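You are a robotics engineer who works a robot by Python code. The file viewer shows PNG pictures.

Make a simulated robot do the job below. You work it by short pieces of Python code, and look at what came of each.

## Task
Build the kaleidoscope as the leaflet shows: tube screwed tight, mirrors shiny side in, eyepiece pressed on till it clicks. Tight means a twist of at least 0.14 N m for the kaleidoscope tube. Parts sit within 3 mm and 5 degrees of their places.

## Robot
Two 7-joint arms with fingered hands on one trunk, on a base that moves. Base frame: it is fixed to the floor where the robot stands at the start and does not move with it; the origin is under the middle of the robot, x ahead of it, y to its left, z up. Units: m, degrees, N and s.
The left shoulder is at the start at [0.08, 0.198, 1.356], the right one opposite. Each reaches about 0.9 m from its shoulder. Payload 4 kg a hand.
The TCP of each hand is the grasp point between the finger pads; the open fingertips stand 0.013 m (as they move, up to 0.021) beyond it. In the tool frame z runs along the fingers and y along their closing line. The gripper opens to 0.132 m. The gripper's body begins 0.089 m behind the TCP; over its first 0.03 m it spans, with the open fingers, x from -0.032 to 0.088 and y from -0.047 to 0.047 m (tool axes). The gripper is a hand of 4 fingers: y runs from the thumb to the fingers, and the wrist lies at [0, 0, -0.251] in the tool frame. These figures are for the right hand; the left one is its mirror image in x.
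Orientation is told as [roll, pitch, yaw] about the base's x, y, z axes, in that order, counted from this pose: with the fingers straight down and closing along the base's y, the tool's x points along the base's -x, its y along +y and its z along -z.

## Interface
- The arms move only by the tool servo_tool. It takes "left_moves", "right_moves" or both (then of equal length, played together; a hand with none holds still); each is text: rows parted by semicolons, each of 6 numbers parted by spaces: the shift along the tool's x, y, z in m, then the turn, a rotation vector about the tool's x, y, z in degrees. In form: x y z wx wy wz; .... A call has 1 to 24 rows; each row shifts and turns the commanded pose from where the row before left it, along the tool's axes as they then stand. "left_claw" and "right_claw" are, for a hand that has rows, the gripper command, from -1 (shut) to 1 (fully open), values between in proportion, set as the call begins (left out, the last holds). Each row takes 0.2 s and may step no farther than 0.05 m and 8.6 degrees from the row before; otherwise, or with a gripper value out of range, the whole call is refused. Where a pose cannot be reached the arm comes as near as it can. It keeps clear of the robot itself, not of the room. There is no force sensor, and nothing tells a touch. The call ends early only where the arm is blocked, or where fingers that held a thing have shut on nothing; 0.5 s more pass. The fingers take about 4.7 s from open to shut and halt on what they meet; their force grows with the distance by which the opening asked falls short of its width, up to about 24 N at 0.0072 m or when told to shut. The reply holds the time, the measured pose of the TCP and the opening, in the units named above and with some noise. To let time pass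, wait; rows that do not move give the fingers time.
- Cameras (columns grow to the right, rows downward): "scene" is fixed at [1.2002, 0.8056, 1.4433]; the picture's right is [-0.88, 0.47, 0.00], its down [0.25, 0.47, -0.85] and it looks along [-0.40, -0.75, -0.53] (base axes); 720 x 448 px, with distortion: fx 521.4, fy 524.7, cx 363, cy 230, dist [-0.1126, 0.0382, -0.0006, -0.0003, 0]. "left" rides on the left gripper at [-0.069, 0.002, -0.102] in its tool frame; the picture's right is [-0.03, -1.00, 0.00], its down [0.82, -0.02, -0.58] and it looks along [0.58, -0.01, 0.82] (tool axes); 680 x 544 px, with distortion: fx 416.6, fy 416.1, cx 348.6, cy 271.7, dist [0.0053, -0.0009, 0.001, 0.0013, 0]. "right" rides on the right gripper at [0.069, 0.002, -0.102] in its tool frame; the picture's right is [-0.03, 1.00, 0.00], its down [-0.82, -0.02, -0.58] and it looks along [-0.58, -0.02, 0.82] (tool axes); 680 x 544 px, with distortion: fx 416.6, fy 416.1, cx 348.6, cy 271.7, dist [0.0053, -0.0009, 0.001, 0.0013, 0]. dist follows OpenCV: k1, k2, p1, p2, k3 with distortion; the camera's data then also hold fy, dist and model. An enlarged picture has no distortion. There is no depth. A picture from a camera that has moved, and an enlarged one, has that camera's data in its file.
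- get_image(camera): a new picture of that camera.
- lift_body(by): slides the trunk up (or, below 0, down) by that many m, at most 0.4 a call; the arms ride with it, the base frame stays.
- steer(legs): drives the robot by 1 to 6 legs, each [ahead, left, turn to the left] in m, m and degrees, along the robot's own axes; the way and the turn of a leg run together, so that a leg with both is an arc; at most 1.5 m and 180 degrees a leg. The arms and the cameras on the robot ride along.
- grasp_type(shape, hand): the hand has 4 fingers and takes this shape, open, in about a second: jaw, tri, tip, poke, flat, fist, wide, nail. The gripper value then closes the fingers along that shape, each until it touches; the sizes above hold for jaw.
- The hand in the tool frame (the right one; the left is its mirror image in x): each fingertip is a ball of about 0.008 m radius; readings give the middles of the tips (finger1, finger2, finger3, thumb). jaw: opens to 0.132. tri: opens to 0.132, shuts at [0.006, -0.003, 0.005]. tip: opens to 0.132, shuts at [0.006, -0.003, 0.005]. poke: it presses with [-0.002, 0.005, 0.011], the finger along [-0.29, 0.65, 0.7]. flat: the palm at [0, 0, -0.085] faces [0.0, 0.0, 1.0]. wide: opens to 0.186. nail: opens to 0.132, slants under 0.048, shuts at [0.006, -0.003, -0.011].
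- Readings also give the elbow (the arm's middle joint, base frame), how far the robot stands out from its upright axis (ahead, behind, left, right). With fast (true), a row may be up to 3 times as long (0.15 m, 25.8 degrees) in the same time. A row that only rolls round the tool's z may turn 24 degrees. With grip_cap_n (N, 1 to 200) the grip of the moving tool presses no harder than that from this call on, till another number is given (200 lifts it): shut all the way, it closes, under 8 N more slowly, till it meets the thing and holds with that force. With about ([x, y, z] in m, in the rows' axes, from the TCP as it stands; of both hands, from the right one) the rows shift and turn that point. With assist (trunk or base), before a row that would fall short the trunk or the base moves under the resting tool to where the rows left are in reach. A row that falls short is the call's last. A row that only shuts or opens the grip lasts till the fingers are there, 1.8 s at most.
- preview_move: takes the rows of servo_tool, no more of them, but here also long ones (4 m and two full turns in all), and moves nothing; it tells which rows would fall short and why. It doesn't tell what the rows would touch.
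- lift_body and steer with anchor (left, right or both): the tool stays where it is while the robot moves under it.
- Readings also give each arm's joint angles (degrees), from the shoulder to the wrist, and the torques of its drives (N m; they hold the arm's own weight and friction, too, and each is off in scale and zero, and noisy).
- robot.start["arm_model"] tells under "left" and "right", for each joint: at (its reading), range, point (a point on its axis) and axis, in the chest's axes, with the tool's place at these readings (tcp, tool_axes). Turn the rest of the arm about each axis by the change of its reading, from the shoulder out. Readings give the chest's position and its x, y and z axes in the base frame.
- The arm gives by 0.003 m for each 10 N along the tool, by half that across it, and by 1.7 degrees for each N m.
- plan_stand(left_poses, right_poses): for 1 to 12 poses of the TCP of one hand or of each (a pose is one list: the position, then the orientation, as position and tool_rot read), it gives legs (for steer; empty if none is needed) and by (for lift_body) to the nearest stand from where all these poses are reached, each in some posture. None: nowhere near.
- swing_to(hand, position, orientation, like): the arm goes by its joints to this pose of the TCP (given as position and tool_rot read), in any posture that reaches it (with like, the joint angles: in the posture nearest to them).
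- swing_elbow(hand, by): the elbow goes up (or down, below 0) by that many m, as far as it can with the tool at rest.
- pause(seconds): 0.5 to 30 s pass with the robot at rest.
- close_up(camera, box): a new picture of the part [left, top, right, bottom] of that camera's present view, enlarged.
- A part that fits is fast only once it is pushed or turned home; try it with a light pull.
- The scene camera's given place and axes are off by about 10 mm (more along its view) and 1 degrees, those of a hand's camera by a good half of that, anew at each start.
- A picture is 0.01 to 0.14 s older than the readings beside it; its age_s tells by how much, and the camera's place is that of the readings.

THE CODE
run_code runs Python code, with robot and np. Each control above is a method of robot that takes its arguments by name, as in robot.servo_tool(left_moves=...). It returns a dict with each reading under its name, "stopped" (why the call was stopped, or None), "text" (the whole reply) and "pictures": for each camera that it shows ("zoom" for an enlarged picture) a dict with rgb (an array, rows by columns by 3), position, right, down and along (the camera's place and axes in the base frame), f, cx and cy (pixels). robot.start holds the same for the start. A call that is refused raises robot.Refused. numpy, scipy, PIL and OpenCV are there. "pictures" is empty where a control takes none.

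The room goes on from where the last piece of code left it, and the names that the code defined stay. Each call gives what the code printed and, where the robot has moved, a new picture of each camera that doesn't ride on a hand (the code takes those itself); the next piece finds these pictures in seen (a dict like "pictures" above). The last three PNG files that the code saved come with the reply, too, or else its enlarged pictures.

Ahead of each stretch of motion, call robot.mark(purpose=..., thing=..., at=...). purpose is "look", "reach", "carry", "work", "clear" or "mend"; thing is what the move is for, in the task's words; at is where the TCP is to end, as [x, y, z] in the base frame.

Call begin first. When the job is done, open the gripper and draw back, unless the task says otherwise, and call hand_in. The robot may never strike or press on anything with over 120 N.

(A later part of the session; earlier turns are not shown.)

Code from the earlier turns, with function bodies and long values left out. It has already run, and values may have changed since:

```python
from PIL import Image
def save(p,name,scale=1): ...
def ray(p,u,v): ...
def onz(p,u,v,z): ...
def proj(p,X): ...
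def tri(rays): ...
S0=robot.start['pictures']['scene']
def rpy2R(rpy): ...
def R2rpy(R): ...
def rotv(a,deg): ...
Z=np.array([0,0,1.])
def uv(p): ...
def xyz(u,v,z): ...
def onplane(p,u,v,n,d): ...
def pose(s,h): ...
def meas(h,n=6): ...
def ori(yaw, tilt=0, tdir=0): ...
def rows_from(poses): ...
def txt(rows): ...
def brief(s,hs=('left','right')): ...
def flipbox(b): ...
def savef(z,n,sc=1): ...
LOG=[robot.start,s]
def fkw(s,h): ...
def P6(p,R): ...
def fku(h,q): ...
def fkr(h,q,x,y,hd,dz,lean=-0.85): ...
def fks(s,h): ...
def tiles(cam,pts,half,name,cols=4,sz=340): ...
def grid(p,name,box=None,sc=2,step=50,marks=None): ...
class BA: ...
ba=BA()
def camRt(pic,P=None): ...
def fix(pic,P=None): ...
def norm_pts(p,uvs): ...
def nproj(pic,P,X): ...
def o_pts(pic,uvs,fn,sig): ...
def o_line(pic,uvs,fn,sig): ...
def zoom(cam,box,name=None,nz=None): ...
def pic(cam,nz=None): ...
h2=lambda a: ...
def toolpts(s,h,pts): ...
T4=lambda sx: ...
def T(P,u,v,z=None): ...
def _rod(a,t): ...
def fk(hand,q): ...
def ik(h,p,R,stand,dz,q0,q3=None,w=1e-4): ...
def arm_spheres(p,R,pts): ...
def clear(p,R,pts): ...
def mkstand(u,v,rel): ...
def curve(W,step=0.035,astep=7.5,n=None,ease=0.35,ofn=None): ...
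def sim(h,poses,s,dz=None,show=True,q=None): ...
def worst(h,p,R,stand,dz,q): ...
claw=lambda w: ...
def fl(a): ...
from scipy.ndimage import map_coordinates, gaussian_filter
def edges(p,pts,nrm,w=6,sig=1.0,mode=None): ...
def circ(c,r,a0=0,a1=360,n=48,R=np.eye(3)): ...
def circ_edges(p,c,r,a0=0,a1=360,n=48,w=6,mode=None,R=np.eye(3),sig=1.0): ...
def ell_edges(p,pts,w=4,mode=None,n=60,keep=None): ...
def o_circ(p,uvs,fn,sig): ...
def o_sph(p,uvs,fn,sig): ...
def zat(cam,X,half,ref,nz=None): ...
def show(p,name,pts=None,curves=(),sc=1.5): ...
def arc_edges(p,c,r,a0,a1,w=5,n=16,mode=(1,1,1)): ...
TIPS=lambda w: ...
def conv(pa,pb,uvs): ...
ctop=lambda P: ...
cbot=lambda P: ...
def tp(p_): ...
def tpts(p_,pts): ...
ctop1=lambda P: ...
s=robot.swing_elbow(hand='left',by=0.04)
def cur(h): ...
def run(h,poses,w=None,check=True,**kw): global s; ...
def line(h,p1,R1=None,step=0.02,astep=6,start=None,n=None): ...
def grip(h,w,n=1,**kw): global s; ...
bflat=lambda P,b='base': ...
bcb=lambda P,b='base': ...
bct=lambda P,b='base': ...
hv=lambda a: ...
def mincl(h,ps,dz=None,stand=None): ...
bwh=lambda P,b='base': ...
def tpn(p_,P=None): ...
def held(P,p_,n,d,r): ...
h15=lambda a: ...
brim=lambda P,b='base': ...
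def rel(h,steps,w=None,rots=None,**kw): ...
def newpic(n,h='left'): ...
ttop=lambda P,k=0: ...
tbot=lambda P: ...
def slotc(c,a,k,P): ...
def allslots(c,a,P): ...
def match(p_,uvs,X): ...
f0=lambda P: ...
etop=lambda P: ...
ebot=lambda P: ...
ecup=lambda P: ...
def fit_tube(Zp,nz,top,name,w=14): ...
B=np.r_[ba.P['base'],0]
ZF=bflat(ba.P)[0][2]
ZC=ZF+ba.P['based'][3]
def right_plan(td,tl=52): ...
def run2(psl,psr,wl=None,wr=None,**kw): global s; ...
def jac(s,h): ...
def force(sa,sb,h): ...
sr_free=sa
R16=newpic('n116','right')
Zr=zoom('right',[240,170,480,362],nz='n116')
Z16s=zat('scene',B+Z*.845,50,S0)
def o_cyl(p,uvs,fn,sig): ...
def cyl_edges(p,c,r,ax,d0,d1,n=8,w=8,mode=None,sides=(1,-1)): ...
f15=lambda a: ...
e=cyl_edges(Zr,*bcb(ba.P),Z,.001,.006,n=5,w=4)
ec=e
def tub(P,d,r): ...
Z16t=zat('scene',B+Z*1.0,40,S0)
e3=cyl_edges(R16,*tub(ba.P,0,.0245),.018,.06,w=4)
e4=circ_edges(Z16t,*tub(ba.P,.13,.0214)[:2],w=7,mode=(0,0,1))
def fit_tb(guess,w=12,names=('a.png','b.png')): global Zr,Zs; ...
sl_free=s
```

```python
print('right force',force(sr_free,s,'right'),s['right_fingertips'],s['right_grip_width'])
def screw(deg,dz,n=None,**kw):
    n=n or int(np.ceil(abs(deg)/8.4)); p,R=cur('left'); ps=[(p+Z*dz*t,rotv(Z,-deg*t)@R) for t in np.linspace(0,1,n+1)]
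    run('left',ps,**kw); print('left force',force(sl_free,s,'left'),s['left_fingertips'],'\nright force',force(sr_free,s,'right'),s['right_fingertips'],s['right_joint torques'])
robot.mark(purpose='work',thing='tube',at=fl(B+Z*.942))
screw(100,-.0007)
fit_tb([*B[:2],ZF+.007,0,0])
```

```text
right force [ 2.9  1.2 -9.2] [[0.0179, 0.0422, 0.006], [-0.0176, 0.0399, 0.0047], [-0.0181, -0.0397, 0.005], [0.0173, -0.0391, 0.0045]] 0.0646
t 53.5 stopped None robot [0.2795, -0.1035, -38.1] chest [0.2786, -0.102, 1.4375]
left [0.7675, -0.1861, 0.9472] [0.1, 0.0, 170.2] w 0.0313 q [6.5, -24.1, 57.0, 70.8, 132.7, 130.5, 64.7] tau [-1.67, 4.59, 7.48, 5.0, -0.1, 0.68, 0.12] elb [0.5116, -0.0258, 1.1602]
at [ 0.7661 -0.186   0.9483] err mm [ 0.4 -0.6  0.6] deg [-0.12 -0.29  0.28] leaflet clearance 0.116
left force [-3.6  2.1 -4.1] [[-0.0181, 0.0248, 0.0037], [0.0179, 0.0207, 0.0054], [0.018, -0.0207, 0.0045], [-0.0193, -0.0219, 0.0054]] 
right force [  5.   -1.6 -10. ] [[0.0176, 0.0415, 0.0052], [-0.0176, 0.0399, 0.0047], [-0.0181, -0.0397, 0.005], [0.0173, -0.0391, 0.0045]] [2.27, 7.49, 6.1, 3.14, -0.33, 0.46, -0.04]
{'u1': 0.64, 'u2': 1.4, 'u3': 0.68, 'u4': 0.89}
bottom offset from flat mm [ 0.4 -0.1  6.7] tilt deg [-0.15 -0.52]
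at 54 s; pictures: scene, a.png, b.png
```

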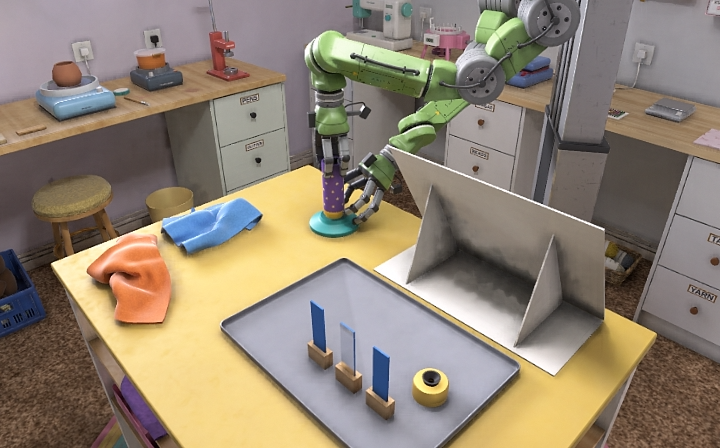

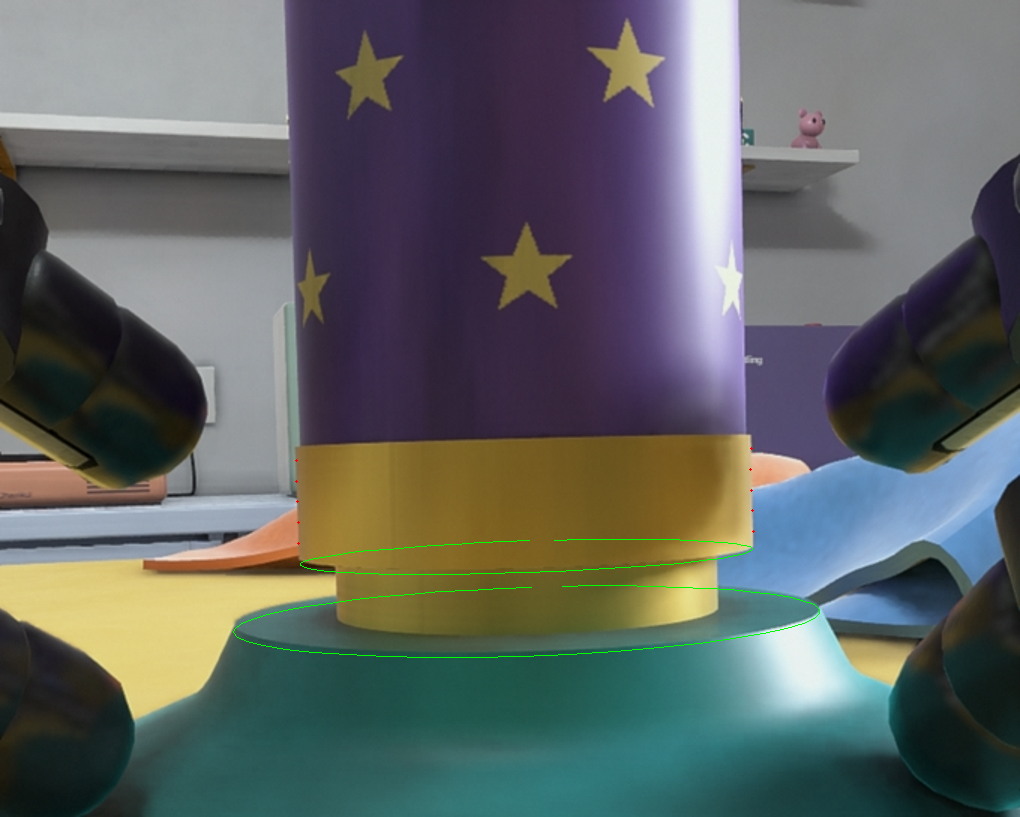

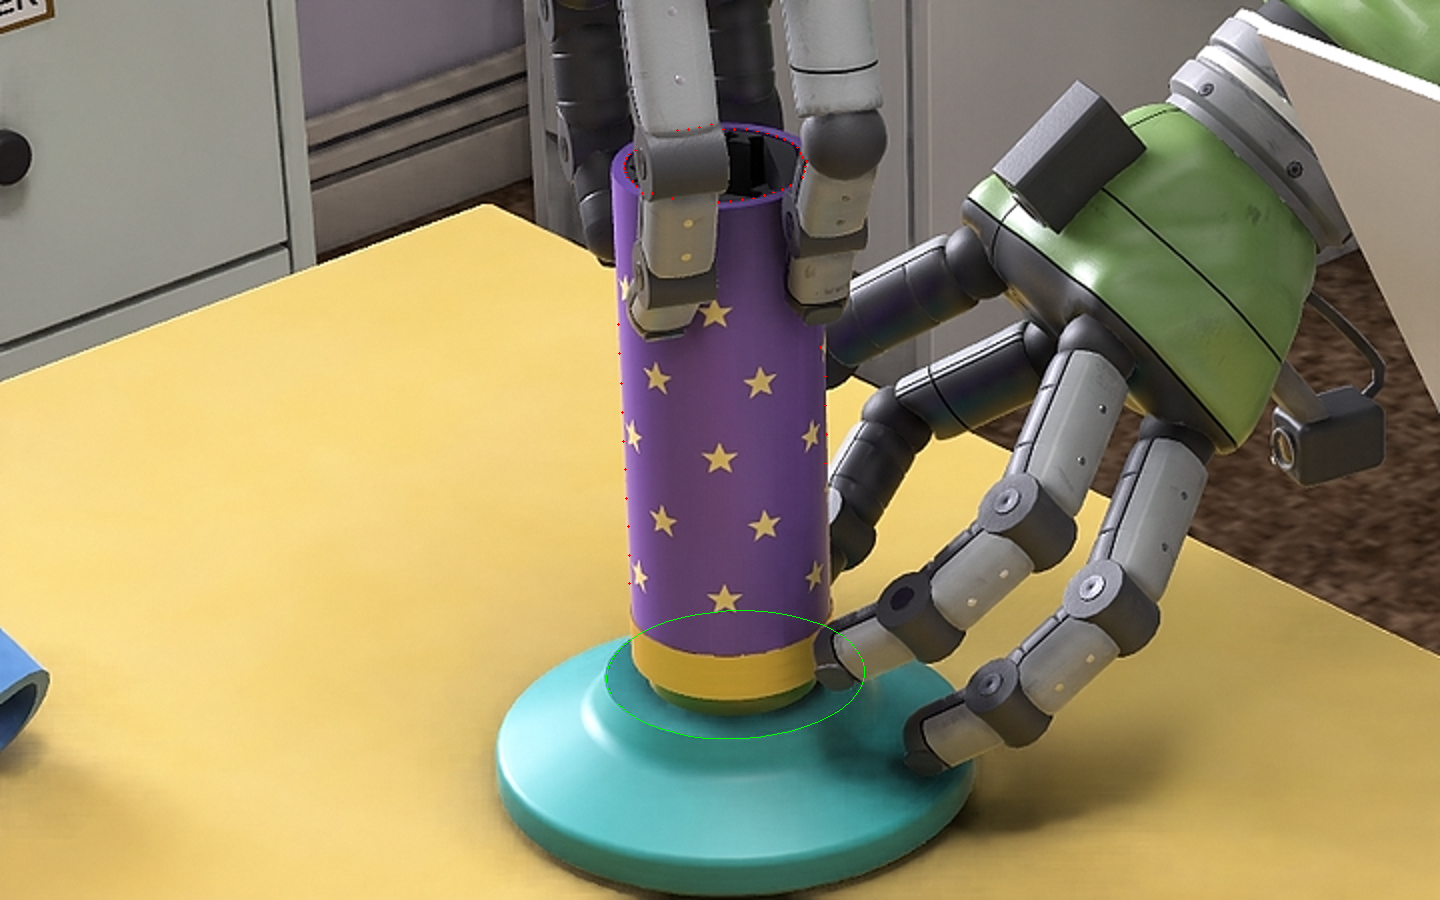

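```python
def gap(name='a.png'):
    z=zoom('right',[280,200,440,328]); im=z['rgb'][::-1,::-1].astype(float); col=gaussian_filter(im[:,325:375].mean(1),(1,0)); g=np.gradient(col[:,0]-col[:,2])
    a=int(np.argmax(g)); b=int(np.argmin(g)); sub=lambda g,i:i+.5*(g[i-1]-g[i+1])/(g[i-1]-2*g[i]+g[i+1])
    print('ferrule top row %.1f, brass bottom row %.1f, span mm %.2f'%(sub(g,a),sub(g,b),(sub(g,b)-sub(g,a))*0.122/z['f']*1e3)); savef(z,name); return z
def roll(deg,dz,per=15,w=None,dxy=(0,0),**kw):
    global s
    n=int(np.ceil(abs(deg)/per)); rw=np.zeros((n,6)); rw[:,5]=deg/n; rw[:,2]=-dz/n
    a=dict(left_moves=txt(rw)); pv=robot.preview_move(**a)
    if 'every row is in reach' not in pv: print(pv['text']); raise RuntimeError('short')
    if w is not None: a['left_claw']=claw(w)
    s=robot.servo_tool(**a,**kw); LOG.append(s); brief(s); print(cur('left')[0].round(4),s['left_fingertips'],s['right_fingertips'])
gap()
try: roll(225,-.0019)
except robot.Refused as ex:
    print('refused',ex); roll(225,-.0019,fast=True)
gap(); fit_tb([*B[:2],ZF+.005,0,0],names=('c.png','b.png'))
```

```text
ferrule top row 125.9, brass bottom row 409.9, span mm 19.56
t 57.0 stopped None robot [0.2795, -0.1035, -38.1] chest [0.2768, -0.102, 1.4357]
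left [0.7659, -0.1838, 0.9474] [-0.4, 0.0, -55.1] w 0.0313 q [6.6, -36.4, 85.2, 44.4, 142.5, 114.3, -151.1] tau [-1.28, 6.81, 11.47, 6.5, -0.44, -0.55, 0.17] elb [0.5055, -0.0232, 1.211]
right [0.7393, -0.1843, 0.8414] [0.8, -52.5, 0.4] w 0.0643 q [-58.2, -1.7, 10.8, 66.0, 139.3, 32.6, 123.0] tau [2.34, 6.04, 6.56, 3.7, -0.32, 0.65, -0.13] elb [0.2697, -0.2859, 1.1031]
[ 0.7661 -0.1855  0.9469] [[-0.0173, 0.024, 0.0035], [0.0179, 0.0207, 0.0054], [0.018, -0.0207, 0.0045], [-0.0185, -0.0234, 0.0056]] [[0.0178, 0.0408, 0.0053], [-0.0176, 0.0399, 0.0047], [-0.0181, -0.0397, 0.005], [0.0179, -0.0404, 0.0053]]
ferrule top row 153.0, brass bottom row 325.4, span mm 11.87
{'u1': 0.55, 'u2': 1.46, 'u3': 0.8, 'u4': 0.49}
bottom offset from flat mm [ 0.5 -0.9  4.4] tilt deg [-0.17 -0.47]
at 57 s; pictures: scene, a.png, c.png, b.png
```

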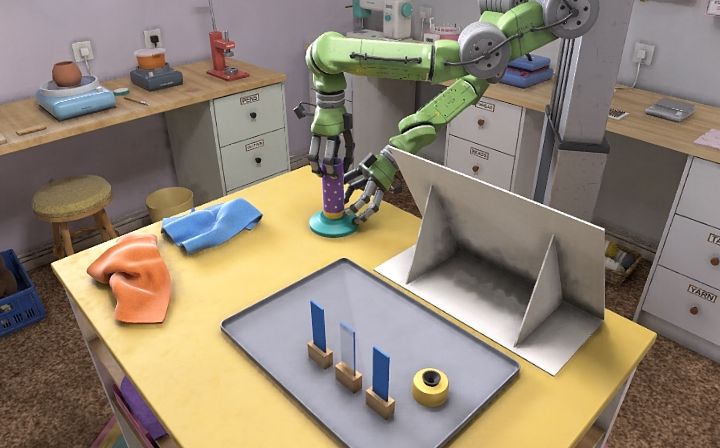

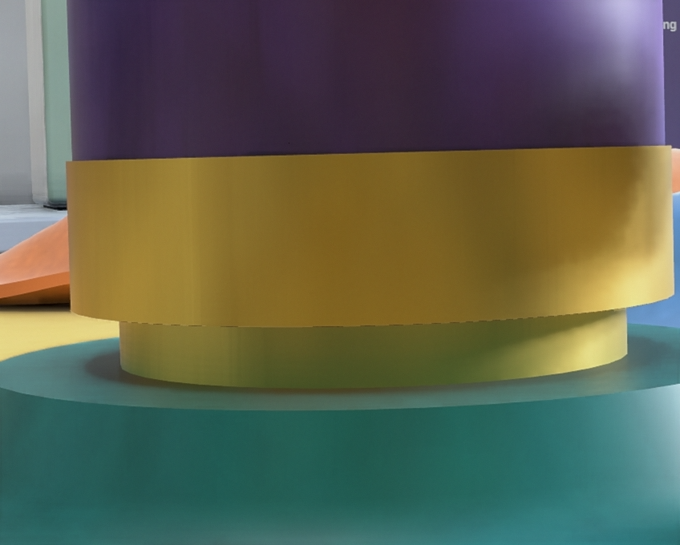

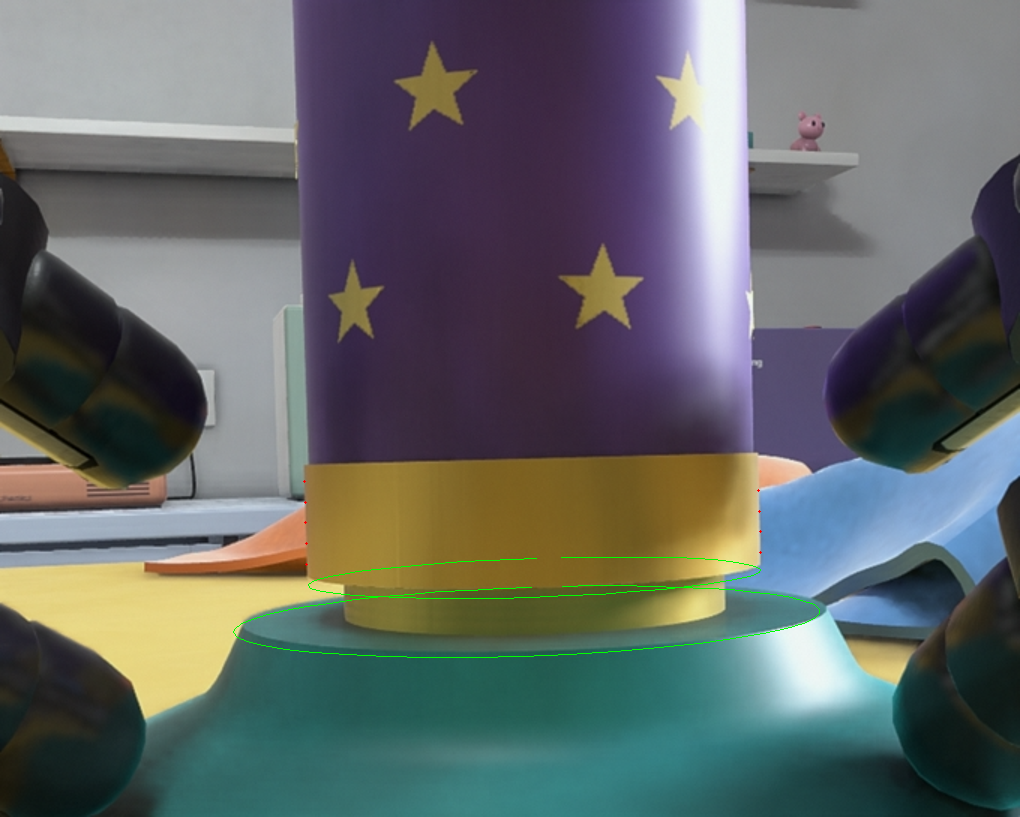

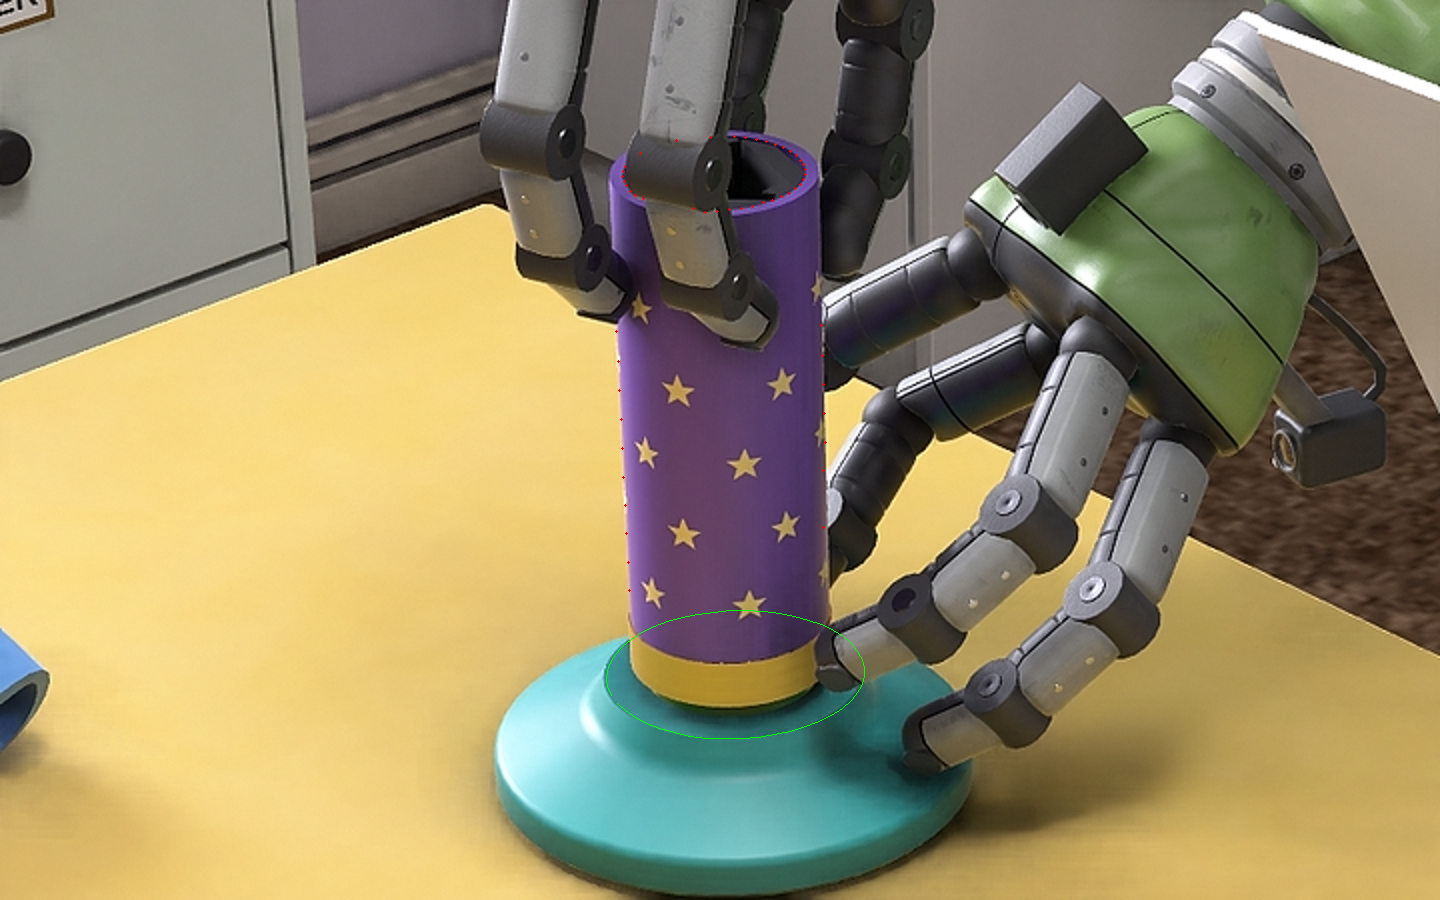

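```python
def gap(name='a.png'):
    z=zoom('right',[280,200,440,328]); im=z['rgb'][::-1,::-1].astype(float); col=gaussian_filter(im[:,335:395].mean(1),(1,0)); g=np.gradient(col[:,0]-col[:,2]); g2=np.gradient(col.sum(1))
    a=int(np.argmax(g)); b=400+int(np.argmin(g2[400:430])); sub=lambda g,i:i+.5*(g[i-1]-g[i+1])/(g[i-1]-2*g[i]+g[i+1])
    print('ferrule top row %.1f, flat edge row %.1f, gap mm %.2f'%(sub(g,a),sub(g2,b),(sub(g2,b)-sub(g,a)-172.5-15)*0.122/z['f']*1e3)); savef(z,name); return z
grip('left',0.05); sl_free=s; gap()
roll(-325,0,per=22)
grip('left',0,grip_cap_n=14); gap()
roll(330,-.003,per=15)
gap(); fit_tb([*B[:2],ZF+.002,0,0],names=('c.png','b.png'))
```

```text
t 58.3 stopped None robot [0.2796, -0.1035, -38.1] chest [0.2773, -0.1024, 1.4357]
left [0.7672, -0.1849, 0.9451] [-0.3, 0.0, -55.1] w 0.0511 q [6.6, -36.1, 84.9, 44.3, 142.6, 114.0, -151.0] tau [-1.42, 6.63, 11.61, 7.12, -0.15, 0.08, 0.18] elb [0.5049, -0.0257, 1.2111]
[[-0.0183, 0.033, 0.006], [0.0179, 0.0328, 0.0055], [0.0183, -0.0338, 0.0047], [-0.0192, -0.0326, 0.0055]]
ferrule top row 156.2, flat edge row 413.2, gap mm 4.79
t 62.5 stopped None robot [0.2795, -0.1035, -38.1] chest [0.2772, -0.1014, 1.4381]
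left [0.7668, -0.1856, 0.9447] [-0.5, -0.2, -90.3] w 0.0507 q [6.6, -14.3, 37.9, 84.5, 127.0, 139.4, 158.1] tau [-1.5, 8.46, 9.32, 6.61, -0.15, 0.12, 0.19] elb [0.5122, -0.0281, 1.1296]
right [0.7394, -0.184, 0.8419] [0.3, -52.3, 0.9] w 0.0628 q [-58.4, -1.5, 10.7, 65.8, 138.9, 32.5, 123.3] tau [3.1, 5.64, 6.13, 3.3, -0.21, 0.97, -0.01] elb [0.2732, -0.2859, 1.1055]
[ 0.7668 -0.1865  0.9447] [[-0.0183, 0.033, 0.006], [0.0179, 0.0328, 0.0055], [0.0178, -0.0337, 0.0054], [-0.0192, -0.0326, 0.0055]] [[0.0179, 0.0396, 0.005], [-0.0176, 0.0399, 0.0047], [-0.0181, -0.0397, 0.005], [0.0188, -0.0389, 0.005]]
t 64.2 stopped None robot [0.2795, -0.1035, -38.1] chest [0.2775, -0.1016, 1.438]
left [0.7665, -0.1863, 0.9445] [-0.6, -0.1, -90.3] w 0.0309 q [6.6, -14.3, 37.8, 84.5, 127.0, 139.3, 158.1] tau [-1.58, 8.17, 9.69, 6.93, 0.08, 0.38, 0.15] elb [0.5122, -0.0281, 1.1296]
[[-0.0177, 0.0225, 0.0047], [0.0173, 0.0211, 0.0052], [0.0181, -0.0229, 0.005], [-0.0192, -0.0231, 0.0038]]
ferrule top row 158.7, flat edge row 415.4, gap mm 4.77
t 69.1 stopped None robot [0.2796, -0.1035, -38.1] chest [0.2782, -0.1019, 1.4372]
left [0.766, -0.1867, 0.941] [-0.3, 0.3, -60.4] w 0.0304 q [6.5, -35.2, 83.3, 44.4, 142.7, 113.7, -155.9] tau [-1.08, 7.55, 12.33, 6.97, -0.19, 0.5, 0.11] elb [0.505, -0.0242, 1.2105]
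right [0.7396, -0.1848, 0.8417] [1.1, -52.3, 0.6] w 0.0635 q [-58.0, -1.7, 10.8, 65.8, 140.2, 31.9, 122.4] tau [1.86, 6.73, 6.04, 2.68, -0.08, 0.6, -0.08] elb [0.272, -0.2871, 1.1041]
[ 0.7671 -0.1869  0.9405] [[-0.0177, 0.0225, 0.0047], [0.0173, 0.0211, 0.0052], [0.0181, -0.0229, 0.005], [-0.0184, -0.0224, 0.0036]] [[0.0179, 0.0409, 0.005], [-0.0176, 0.0399, 0.0047], [-0.0181, -0.0397, 0.005], [0.0188, -0.0396, 0.0055]]
ferrule top row 196.4, flat edge row 414.1, gap mm 2.08
{'u1': 1.25, 'u2': 1.66, 'u3': 1.0, 'u4': 0.34}
bottom offset from flat mm [ 0.4 -0.7  2. ] tilt deg [ 0.03 -0.25]
at 69 s; pictures: scene, a.png, c.png, b.png
```

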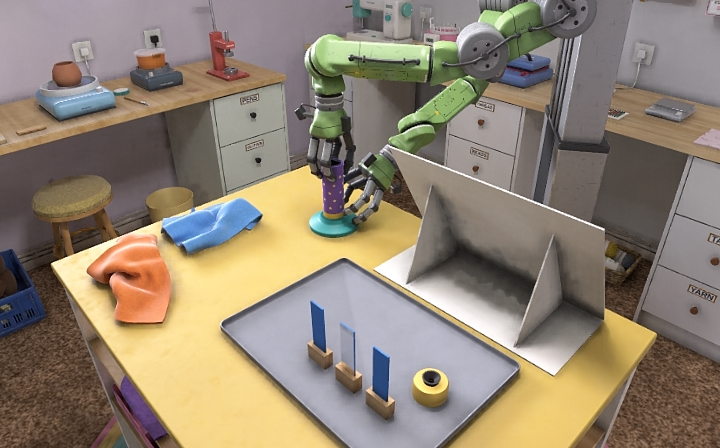

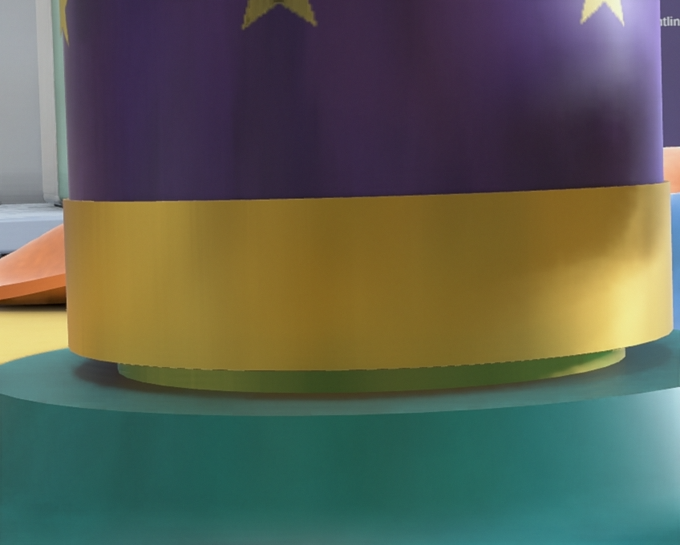

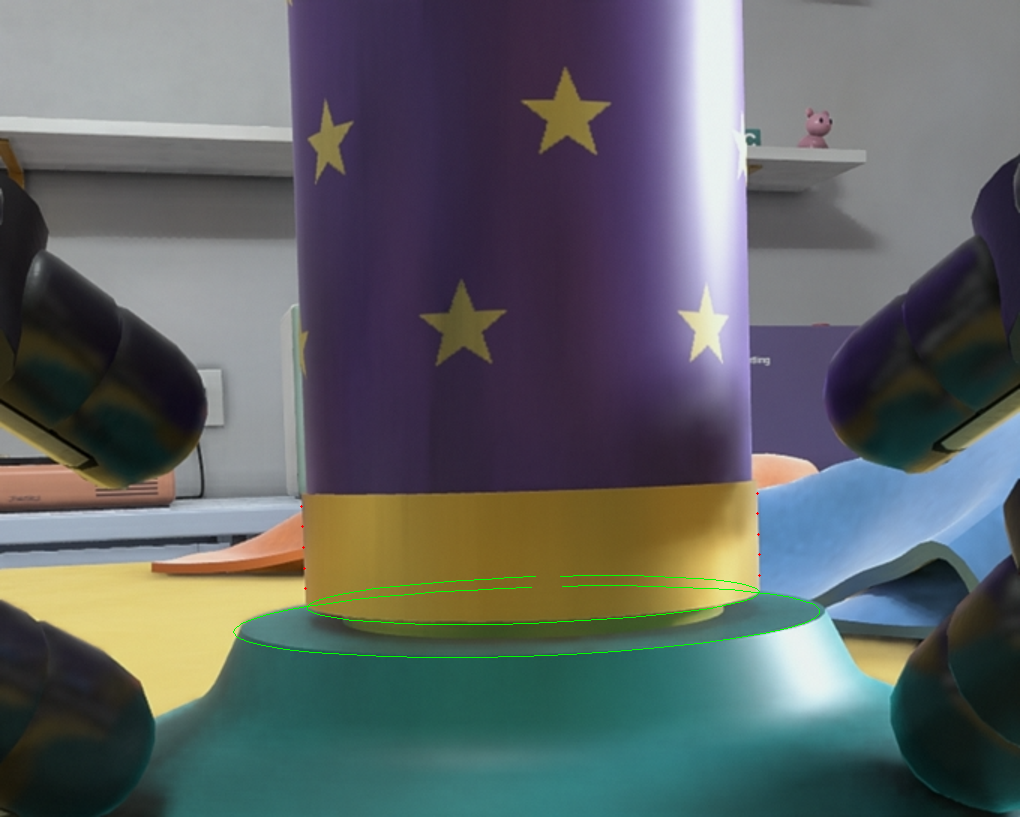

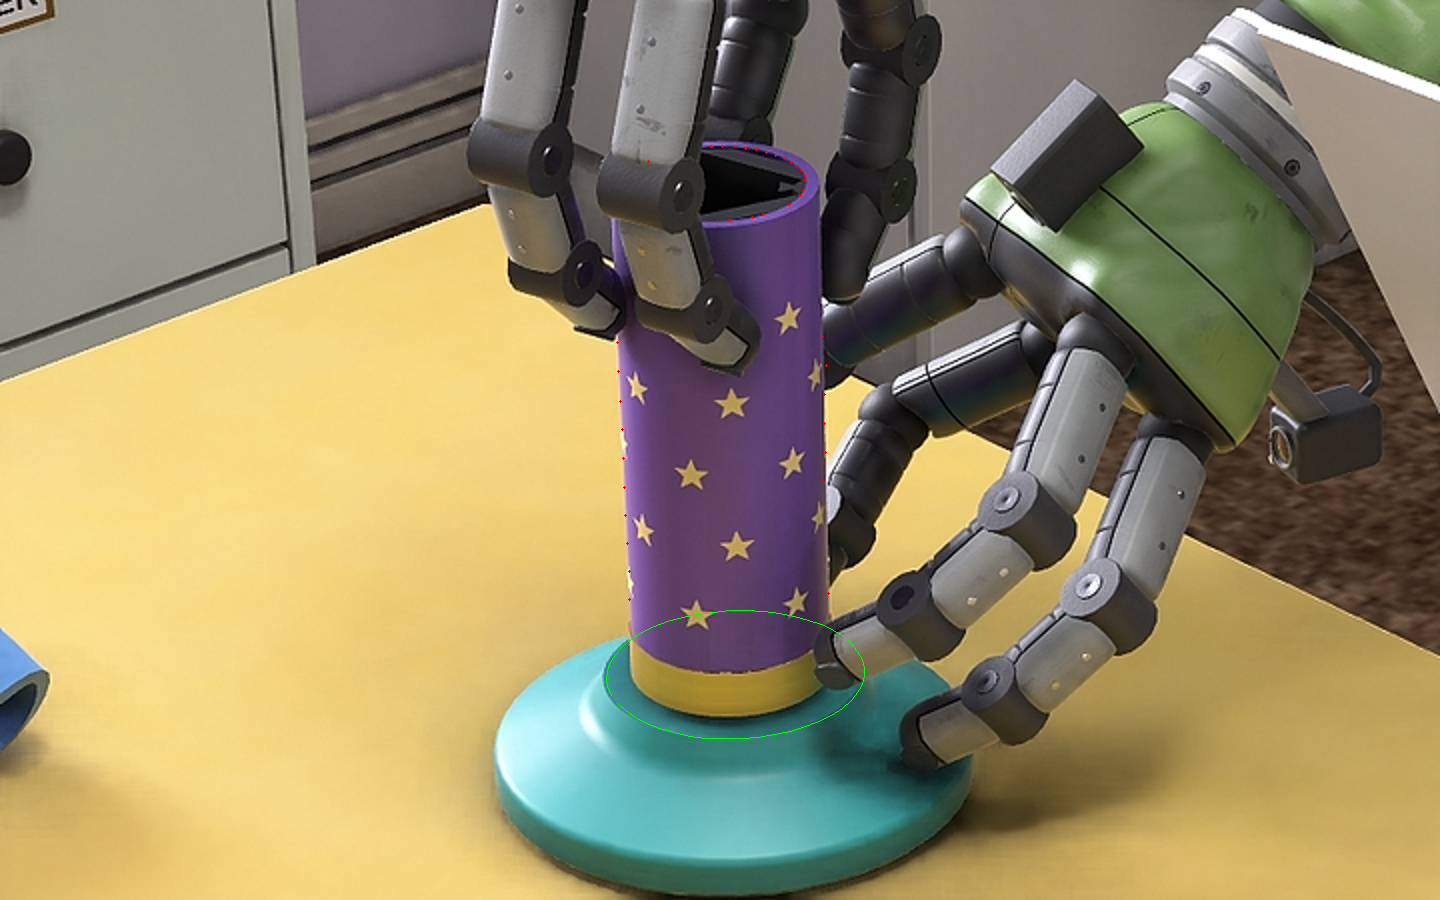

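```python
pr,Rr=cur('right'); d=Rr.T@np.array([0,0,-.002])
s=robot.servo_tool(left_moves=txt(np.zeros((2,6))),left_claw=claw(.05),right_moves=txt([np.r_[d/2,0,0,0]]*2)); LOG.append(s); brief(s)
if s['left_grip_width']<0.046: grip('left',.05)
sl_free=s
roll(-305,0,per=22)
grip('left',0,grip_cap_n=16); gap()
roll(230,-.0021,per=15)
gap(); print(force(sr_free,s,'right'))
```

```text
t 70.0 stopped None robot [0.2795, -0.1035, -38.1] chest [0.2777, -0.1014, 1.4383]
left [0.7654, -0.1855, 0.9427] [-0.3, 0.3, -60.0] w 0.0444 q [6.5, -35.3, 83.5, 44.5, 142.6, 114.0, -155.8] tau [-1.26, 6.71, 11.62, 7.12, -0.2, 0.15, 0.15] elb [0.505, -0.0242, 1.2105]
right [0.7397, -0.1841, 0.8423] [0.5, -52.5, 0.5] w 0.0634 q [-58.3, -1.4, 10.5, 65.7, 138.5, 32.3, 124.1] tau [1.35, 5.63, 4.27, 1.79, 0.02, 0.8, -0.09] elb [0.2742, -0.2853, 1.1063]
t 70.6 stopped None robot [0.2795, -0.1035, -38.1] chest [0.2775, -0.1014, 1.4382]
left [0.7653, -0.1854, 0.9427] [-0.4, 0.3, -60.1] w 0.0507 q [6.5, -35.3, 83.5, 44.5, 142.6, 114.0, -155.8] tau [-1.37, 7.14, 11.27, 6.76, -0.13, 0.11, 0.14] elb [0.505, -0.0242, 1.2105]
[[-0.0186, 0.033, 0.0056], [0.017, 0.0331, 0.0051], [0.0186, -0.0336, 0.0046], [-0.0177, -0.0326, 0.005]]
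t 73.9 stopped None robot [0.2795, -0.1035, -38.1] chest [0.2778, -0.1016, 1.4382]
left [0.767, -0.1862, 0.9423] [-0.4, -0.2, -114.9] w 0.0507 q [6.5, -16.4, 41.4, 81.9, 128.8, 136.6, 135.6] tau [-1.26, 7.46, 9.86, 6.71, -0.07, 0.05, 0.12] elb [0.5095, -0.0239, 1.1351]
right [0.7399, -0.1837, 0.8422] [0.9, -52.5, 0.5] w 0.0635 q [-58.1, -1.5, 10.6, 65.7, 139.4, 31.8, 123.3] tau [1.41, 5.17, 4.48, 1.7, 0.07, 0.96, -0.02] elb [0.275, -0.2855, 1.1033]
[ 0.766  -0.1857  0.9433] [[-0.0186, 0.033, 0.0056], [0.017, 0.0331, 0.0051], [0.0186, -0.0336, 0.0046], [-0.0177, -0.0326, 0.005]] [[0.0179, 0.0409, 0.005], [-0.0176, 0.0399, 0.0047], [-0.0181, -0.0397, 0.005], [0.0172, -0.0396, 0.0054]]
t 76.3 stopped None robot [0.2795, -0.1035, -38.1] chest [0.2782, -0.1029, 1.4382]
left [0.7662, -0.1859, 0.941] [-0.4, -0.3, -115.2] w 0.0307 q [6.5, -16.5, 41.4, 81.9, 128.8, 136.5, 135.2] tau [-1.6, 7.73, 10.29, 7.57, 0.04, 0.53, 0.2] elb [0.5094, -0.0262, 1.1366]
[[-0.0177, 0.0231, 0.0052], [0.0177, 0.0218, 0.0058], [0.0182, -0.0234, 0.0054], [-0.0189, -0.0222, 0.0051]]
ferrule top row 199.7, flat edge row 416.9, gap mm 2.05
t 80.0 stopped None robot [0.2795, -0.1035, -38.1] chest [0.2782, -0.1027, 1.4382]
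left [0.7664, -0.1851, 0.9393] [0.0, 0.4, 15.1] w 0.0318 q [6.6, -31.7, 73.5, 54.5, 139.9, 119.1, -83.6] tau [-1.68, 7.66, 13.08, 8.2, -0.07, 0.56, 0.08] elb [0.5063, -0.0225, 1.1869]
right [0.7397, -0.1842, 0.8424] [0.7, -52.4, 0.7] w 0.0632 q [-58.2, -1.6, 10.7, 65.9, 139.1, 32.3, 123.4] tau [1.17, 5.87, 4.23, 1.38, 0.23, 0.92, 0.02] elb [0.275, -0.2855, 1.1033]
[ 0.7669 -0.1861  0.9391] [[-0.0177, 0.0231, 0.0052], [0.0177, 0.0218, 0.0058], [0.0182, -0.0234, 0.0054], [-0.0189, -0.0222, 0.0051]] [[0.0179, 0.0409, 0.005], [-0.0176, 0.0399, 0.0047], [-0.0181, -0.0397, 0.005], [0.0182, -0.0397, 0.0064]]
ferrule top row 226.3, flat edge row 416.0, gap mm 0.15
[  5.1   0.6 -14.5]
at 80 s; pictures: scene, a.png
```

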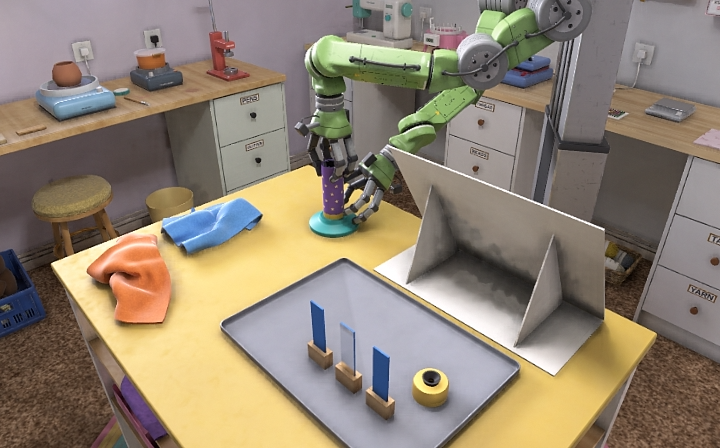

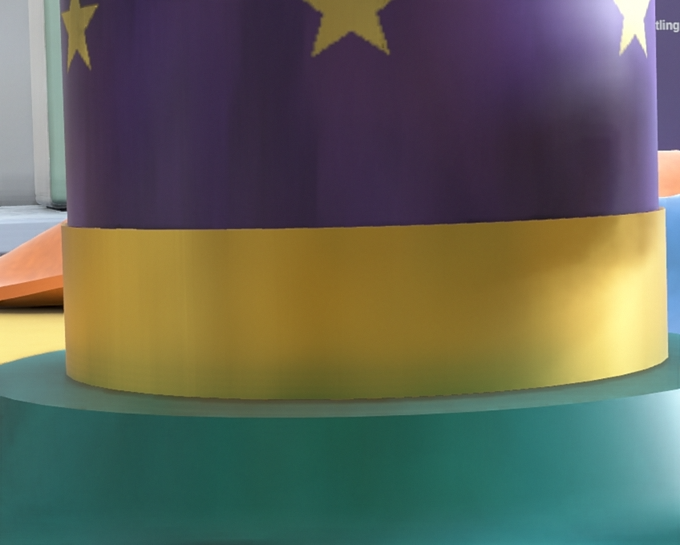

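```python
T0=np.mean([x['left_joint torques'][6] for x in LOG[:20]]); print('zero',T0,np.std([x['left_joint torques'][6] for x in LOG[:20]]))
from scipy import ndimage as ndi
def stars():
    z=zoom('right',[260,290,460,450],nz='n116'); im=z['rgb'].astype(float); m=(im[...,0]-im[...,2]>25); lab,n=ndi.label(m); out=[]
    for k in ('position','right','down','along'): z[k]=R16[k]
    f=fix(z); c=ba.P['tb'][:3]
    for i in range(1,n+1):
        ys,xs=np.nonzero(lab==i)
        if 500<len(ys)<5000 and xs.min()>0 and ys.min()>0 and ys.max()<im.shape[0]-1:
            o,d=ray(f,xs.mean(),ys.mean()); oo=(o-c)[:2]; dd=d[:2]; A=dd@dd; b=oo@dd; disc=b*b-A*(oo@oo-.0245**2)
            if disc>0: X=o+d*(-b-np.sqrt(disc))/A-c; out.append((round(X[2]*1e3),round(np.degrees(np.arctan2(X[1],X[0]))%360,1)))
    return sorted([(a,float(b)) for a,b in out])
def tighten(deg,n=2):
    global s
    rw=np.zeros((n,6)); rw[:,5]=deg/n; rw[:,2]=deg/360*.003/n
    s=robot.servo_tool(left_moves=txt(rw)); LOG.append(s); t=T0-s['left_joint torques'][6]
    print(deg,'yaw',s['left_tool_rot'][2],'twist %.3f'%t,s['stopped'],stars(),s['right_joint torques'],s['right_fingertips'][0],s['right_fingertips'][3]); gap(); return t
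print(stars())
for d in (10,7,7,7,7):
    if tighten(d)>0.2: break
```

```text
zero 0.1525 0.03389321466016465
[(26, 117.7), (26, 179.1), (45, 143.5), (45, 203.3)]
10 yaw 5.1 twist 0.172 None [(26, 169.8), (26, 228.0), (45, 194.1), (46, 133.4)] [1.76, 4.71, 4.7, 1.9, 0.08, 0.9, -0.13] [0.0179, 0.0409, 0.005] [0.0178, -0.0397, 0.0047]
ferrule top row 219.8, flat edge row 409.0, gap mm 0.12
7 yaw -1.6 twist 0.203 None [(26, 163.7), (26, 223.3), (45, 128.0), (45, 188.2)] [1.67, 5.04, 4.26, 1.87, 0.13, 0.83, -0.06] [0.0179, 0.0409, 0.005] [0.0178, -0.0397, 0.0047]
ferrule top row 224.7, flat edge row 413.0, gap mm 0.06
at 83 s; pictures: scene, a.png
```

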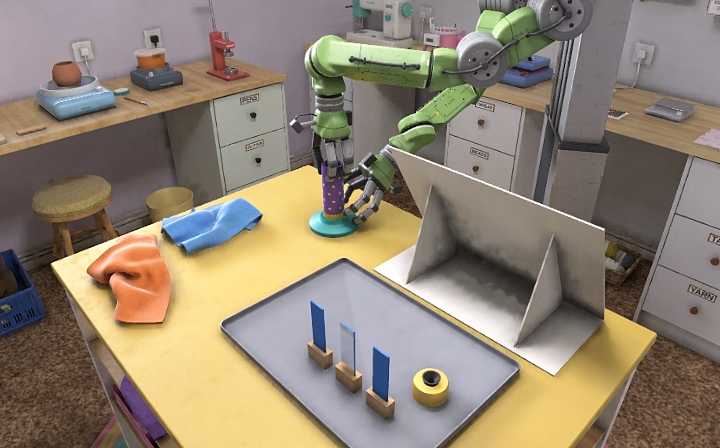

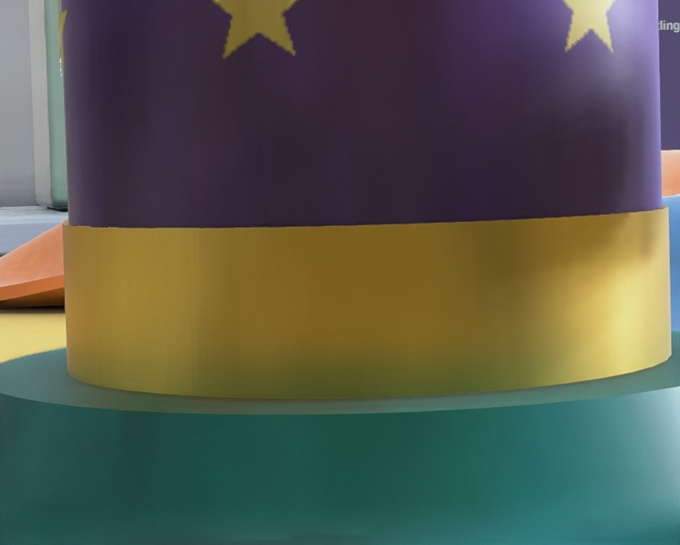

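```python
tighten(6)
ts=[T0-robot.pause(seconds=0.5)['left_joint torques'][6] for i in range(3)]; print(np.round(ts,3),np.mean(ts),stars())
```

```text
6 yaw -7.2 twist 0.502 None [(26, 161.3), (26, 221.0), (45, 125.3), (45, 185.7)] [1.22, 4.95, 4.6, 2.08, 0.06, 0.9, -0.12] [0.0179, 0.0409, 0.005] [0.0178, -0.0397, 0.0047]
ferrule top row 224.3, flat edge row 412.3, gap mm 0.03
[0.502 0.493 0.522] 0.5058333333333334 [(26, 161.2), (26, 220.8), (45, 125.0), (45, 185.6)]
at 85 s; pictures: scene, a.png
```

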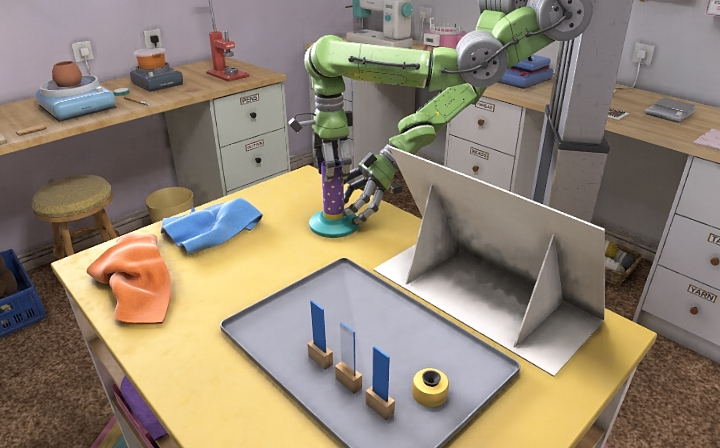

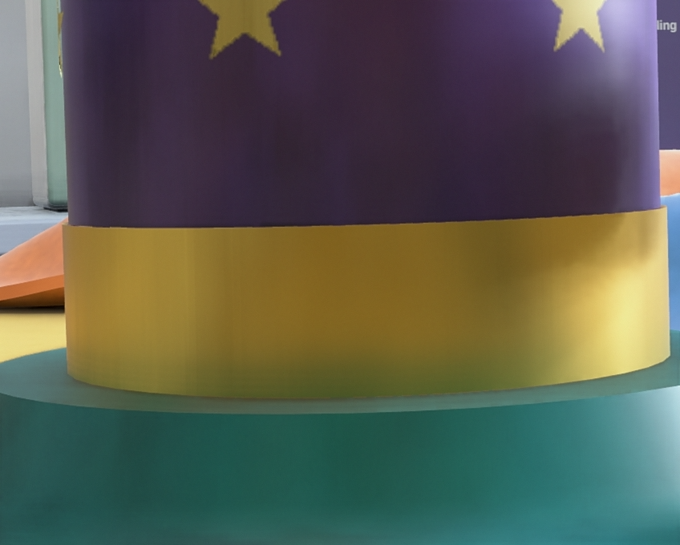

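```python
robot.mark(purpose='clear',thing='tube',at=fl(cur('left')[0]))
grip('left',0.052)
L17=newpic('n17'); Z17=zat('left',B+Z*(ZF+.13),140,L17); show(Z17,'a.png')
Z17s=zat('scene',B+Z*(ZF+.13),36,S0)
Zm=zoom('scene',[270,295,450,407]); show(Zm,'b.png',sc=2)
```

```text
t 87.2 stopped None robot [0.2795, -0.1035, -38.1] chest [0.2783, -0.1022, 1.4376]
left [0.767, -0.186, 0.9413] [0.0, 0.6, -7.9] w 0.0521 q [6.6, -32.3, 76.2, 51.5, 140.3, 118.1, -106.0] tau [-1.39, 7.1, 11.22, 6.97, -0.07, 0.02, 0.17] elb [0.5072, -0.0231, 1.1939]
[[-0.0182, 0.0341, 0.005], [0.0171, 0.0332, 0.005], [0.0182, -0.0337, 0.0045], [-0.0174, -0.0342, 0.0058]]
at 87 s; pictures: scene, a.png, b.png
```

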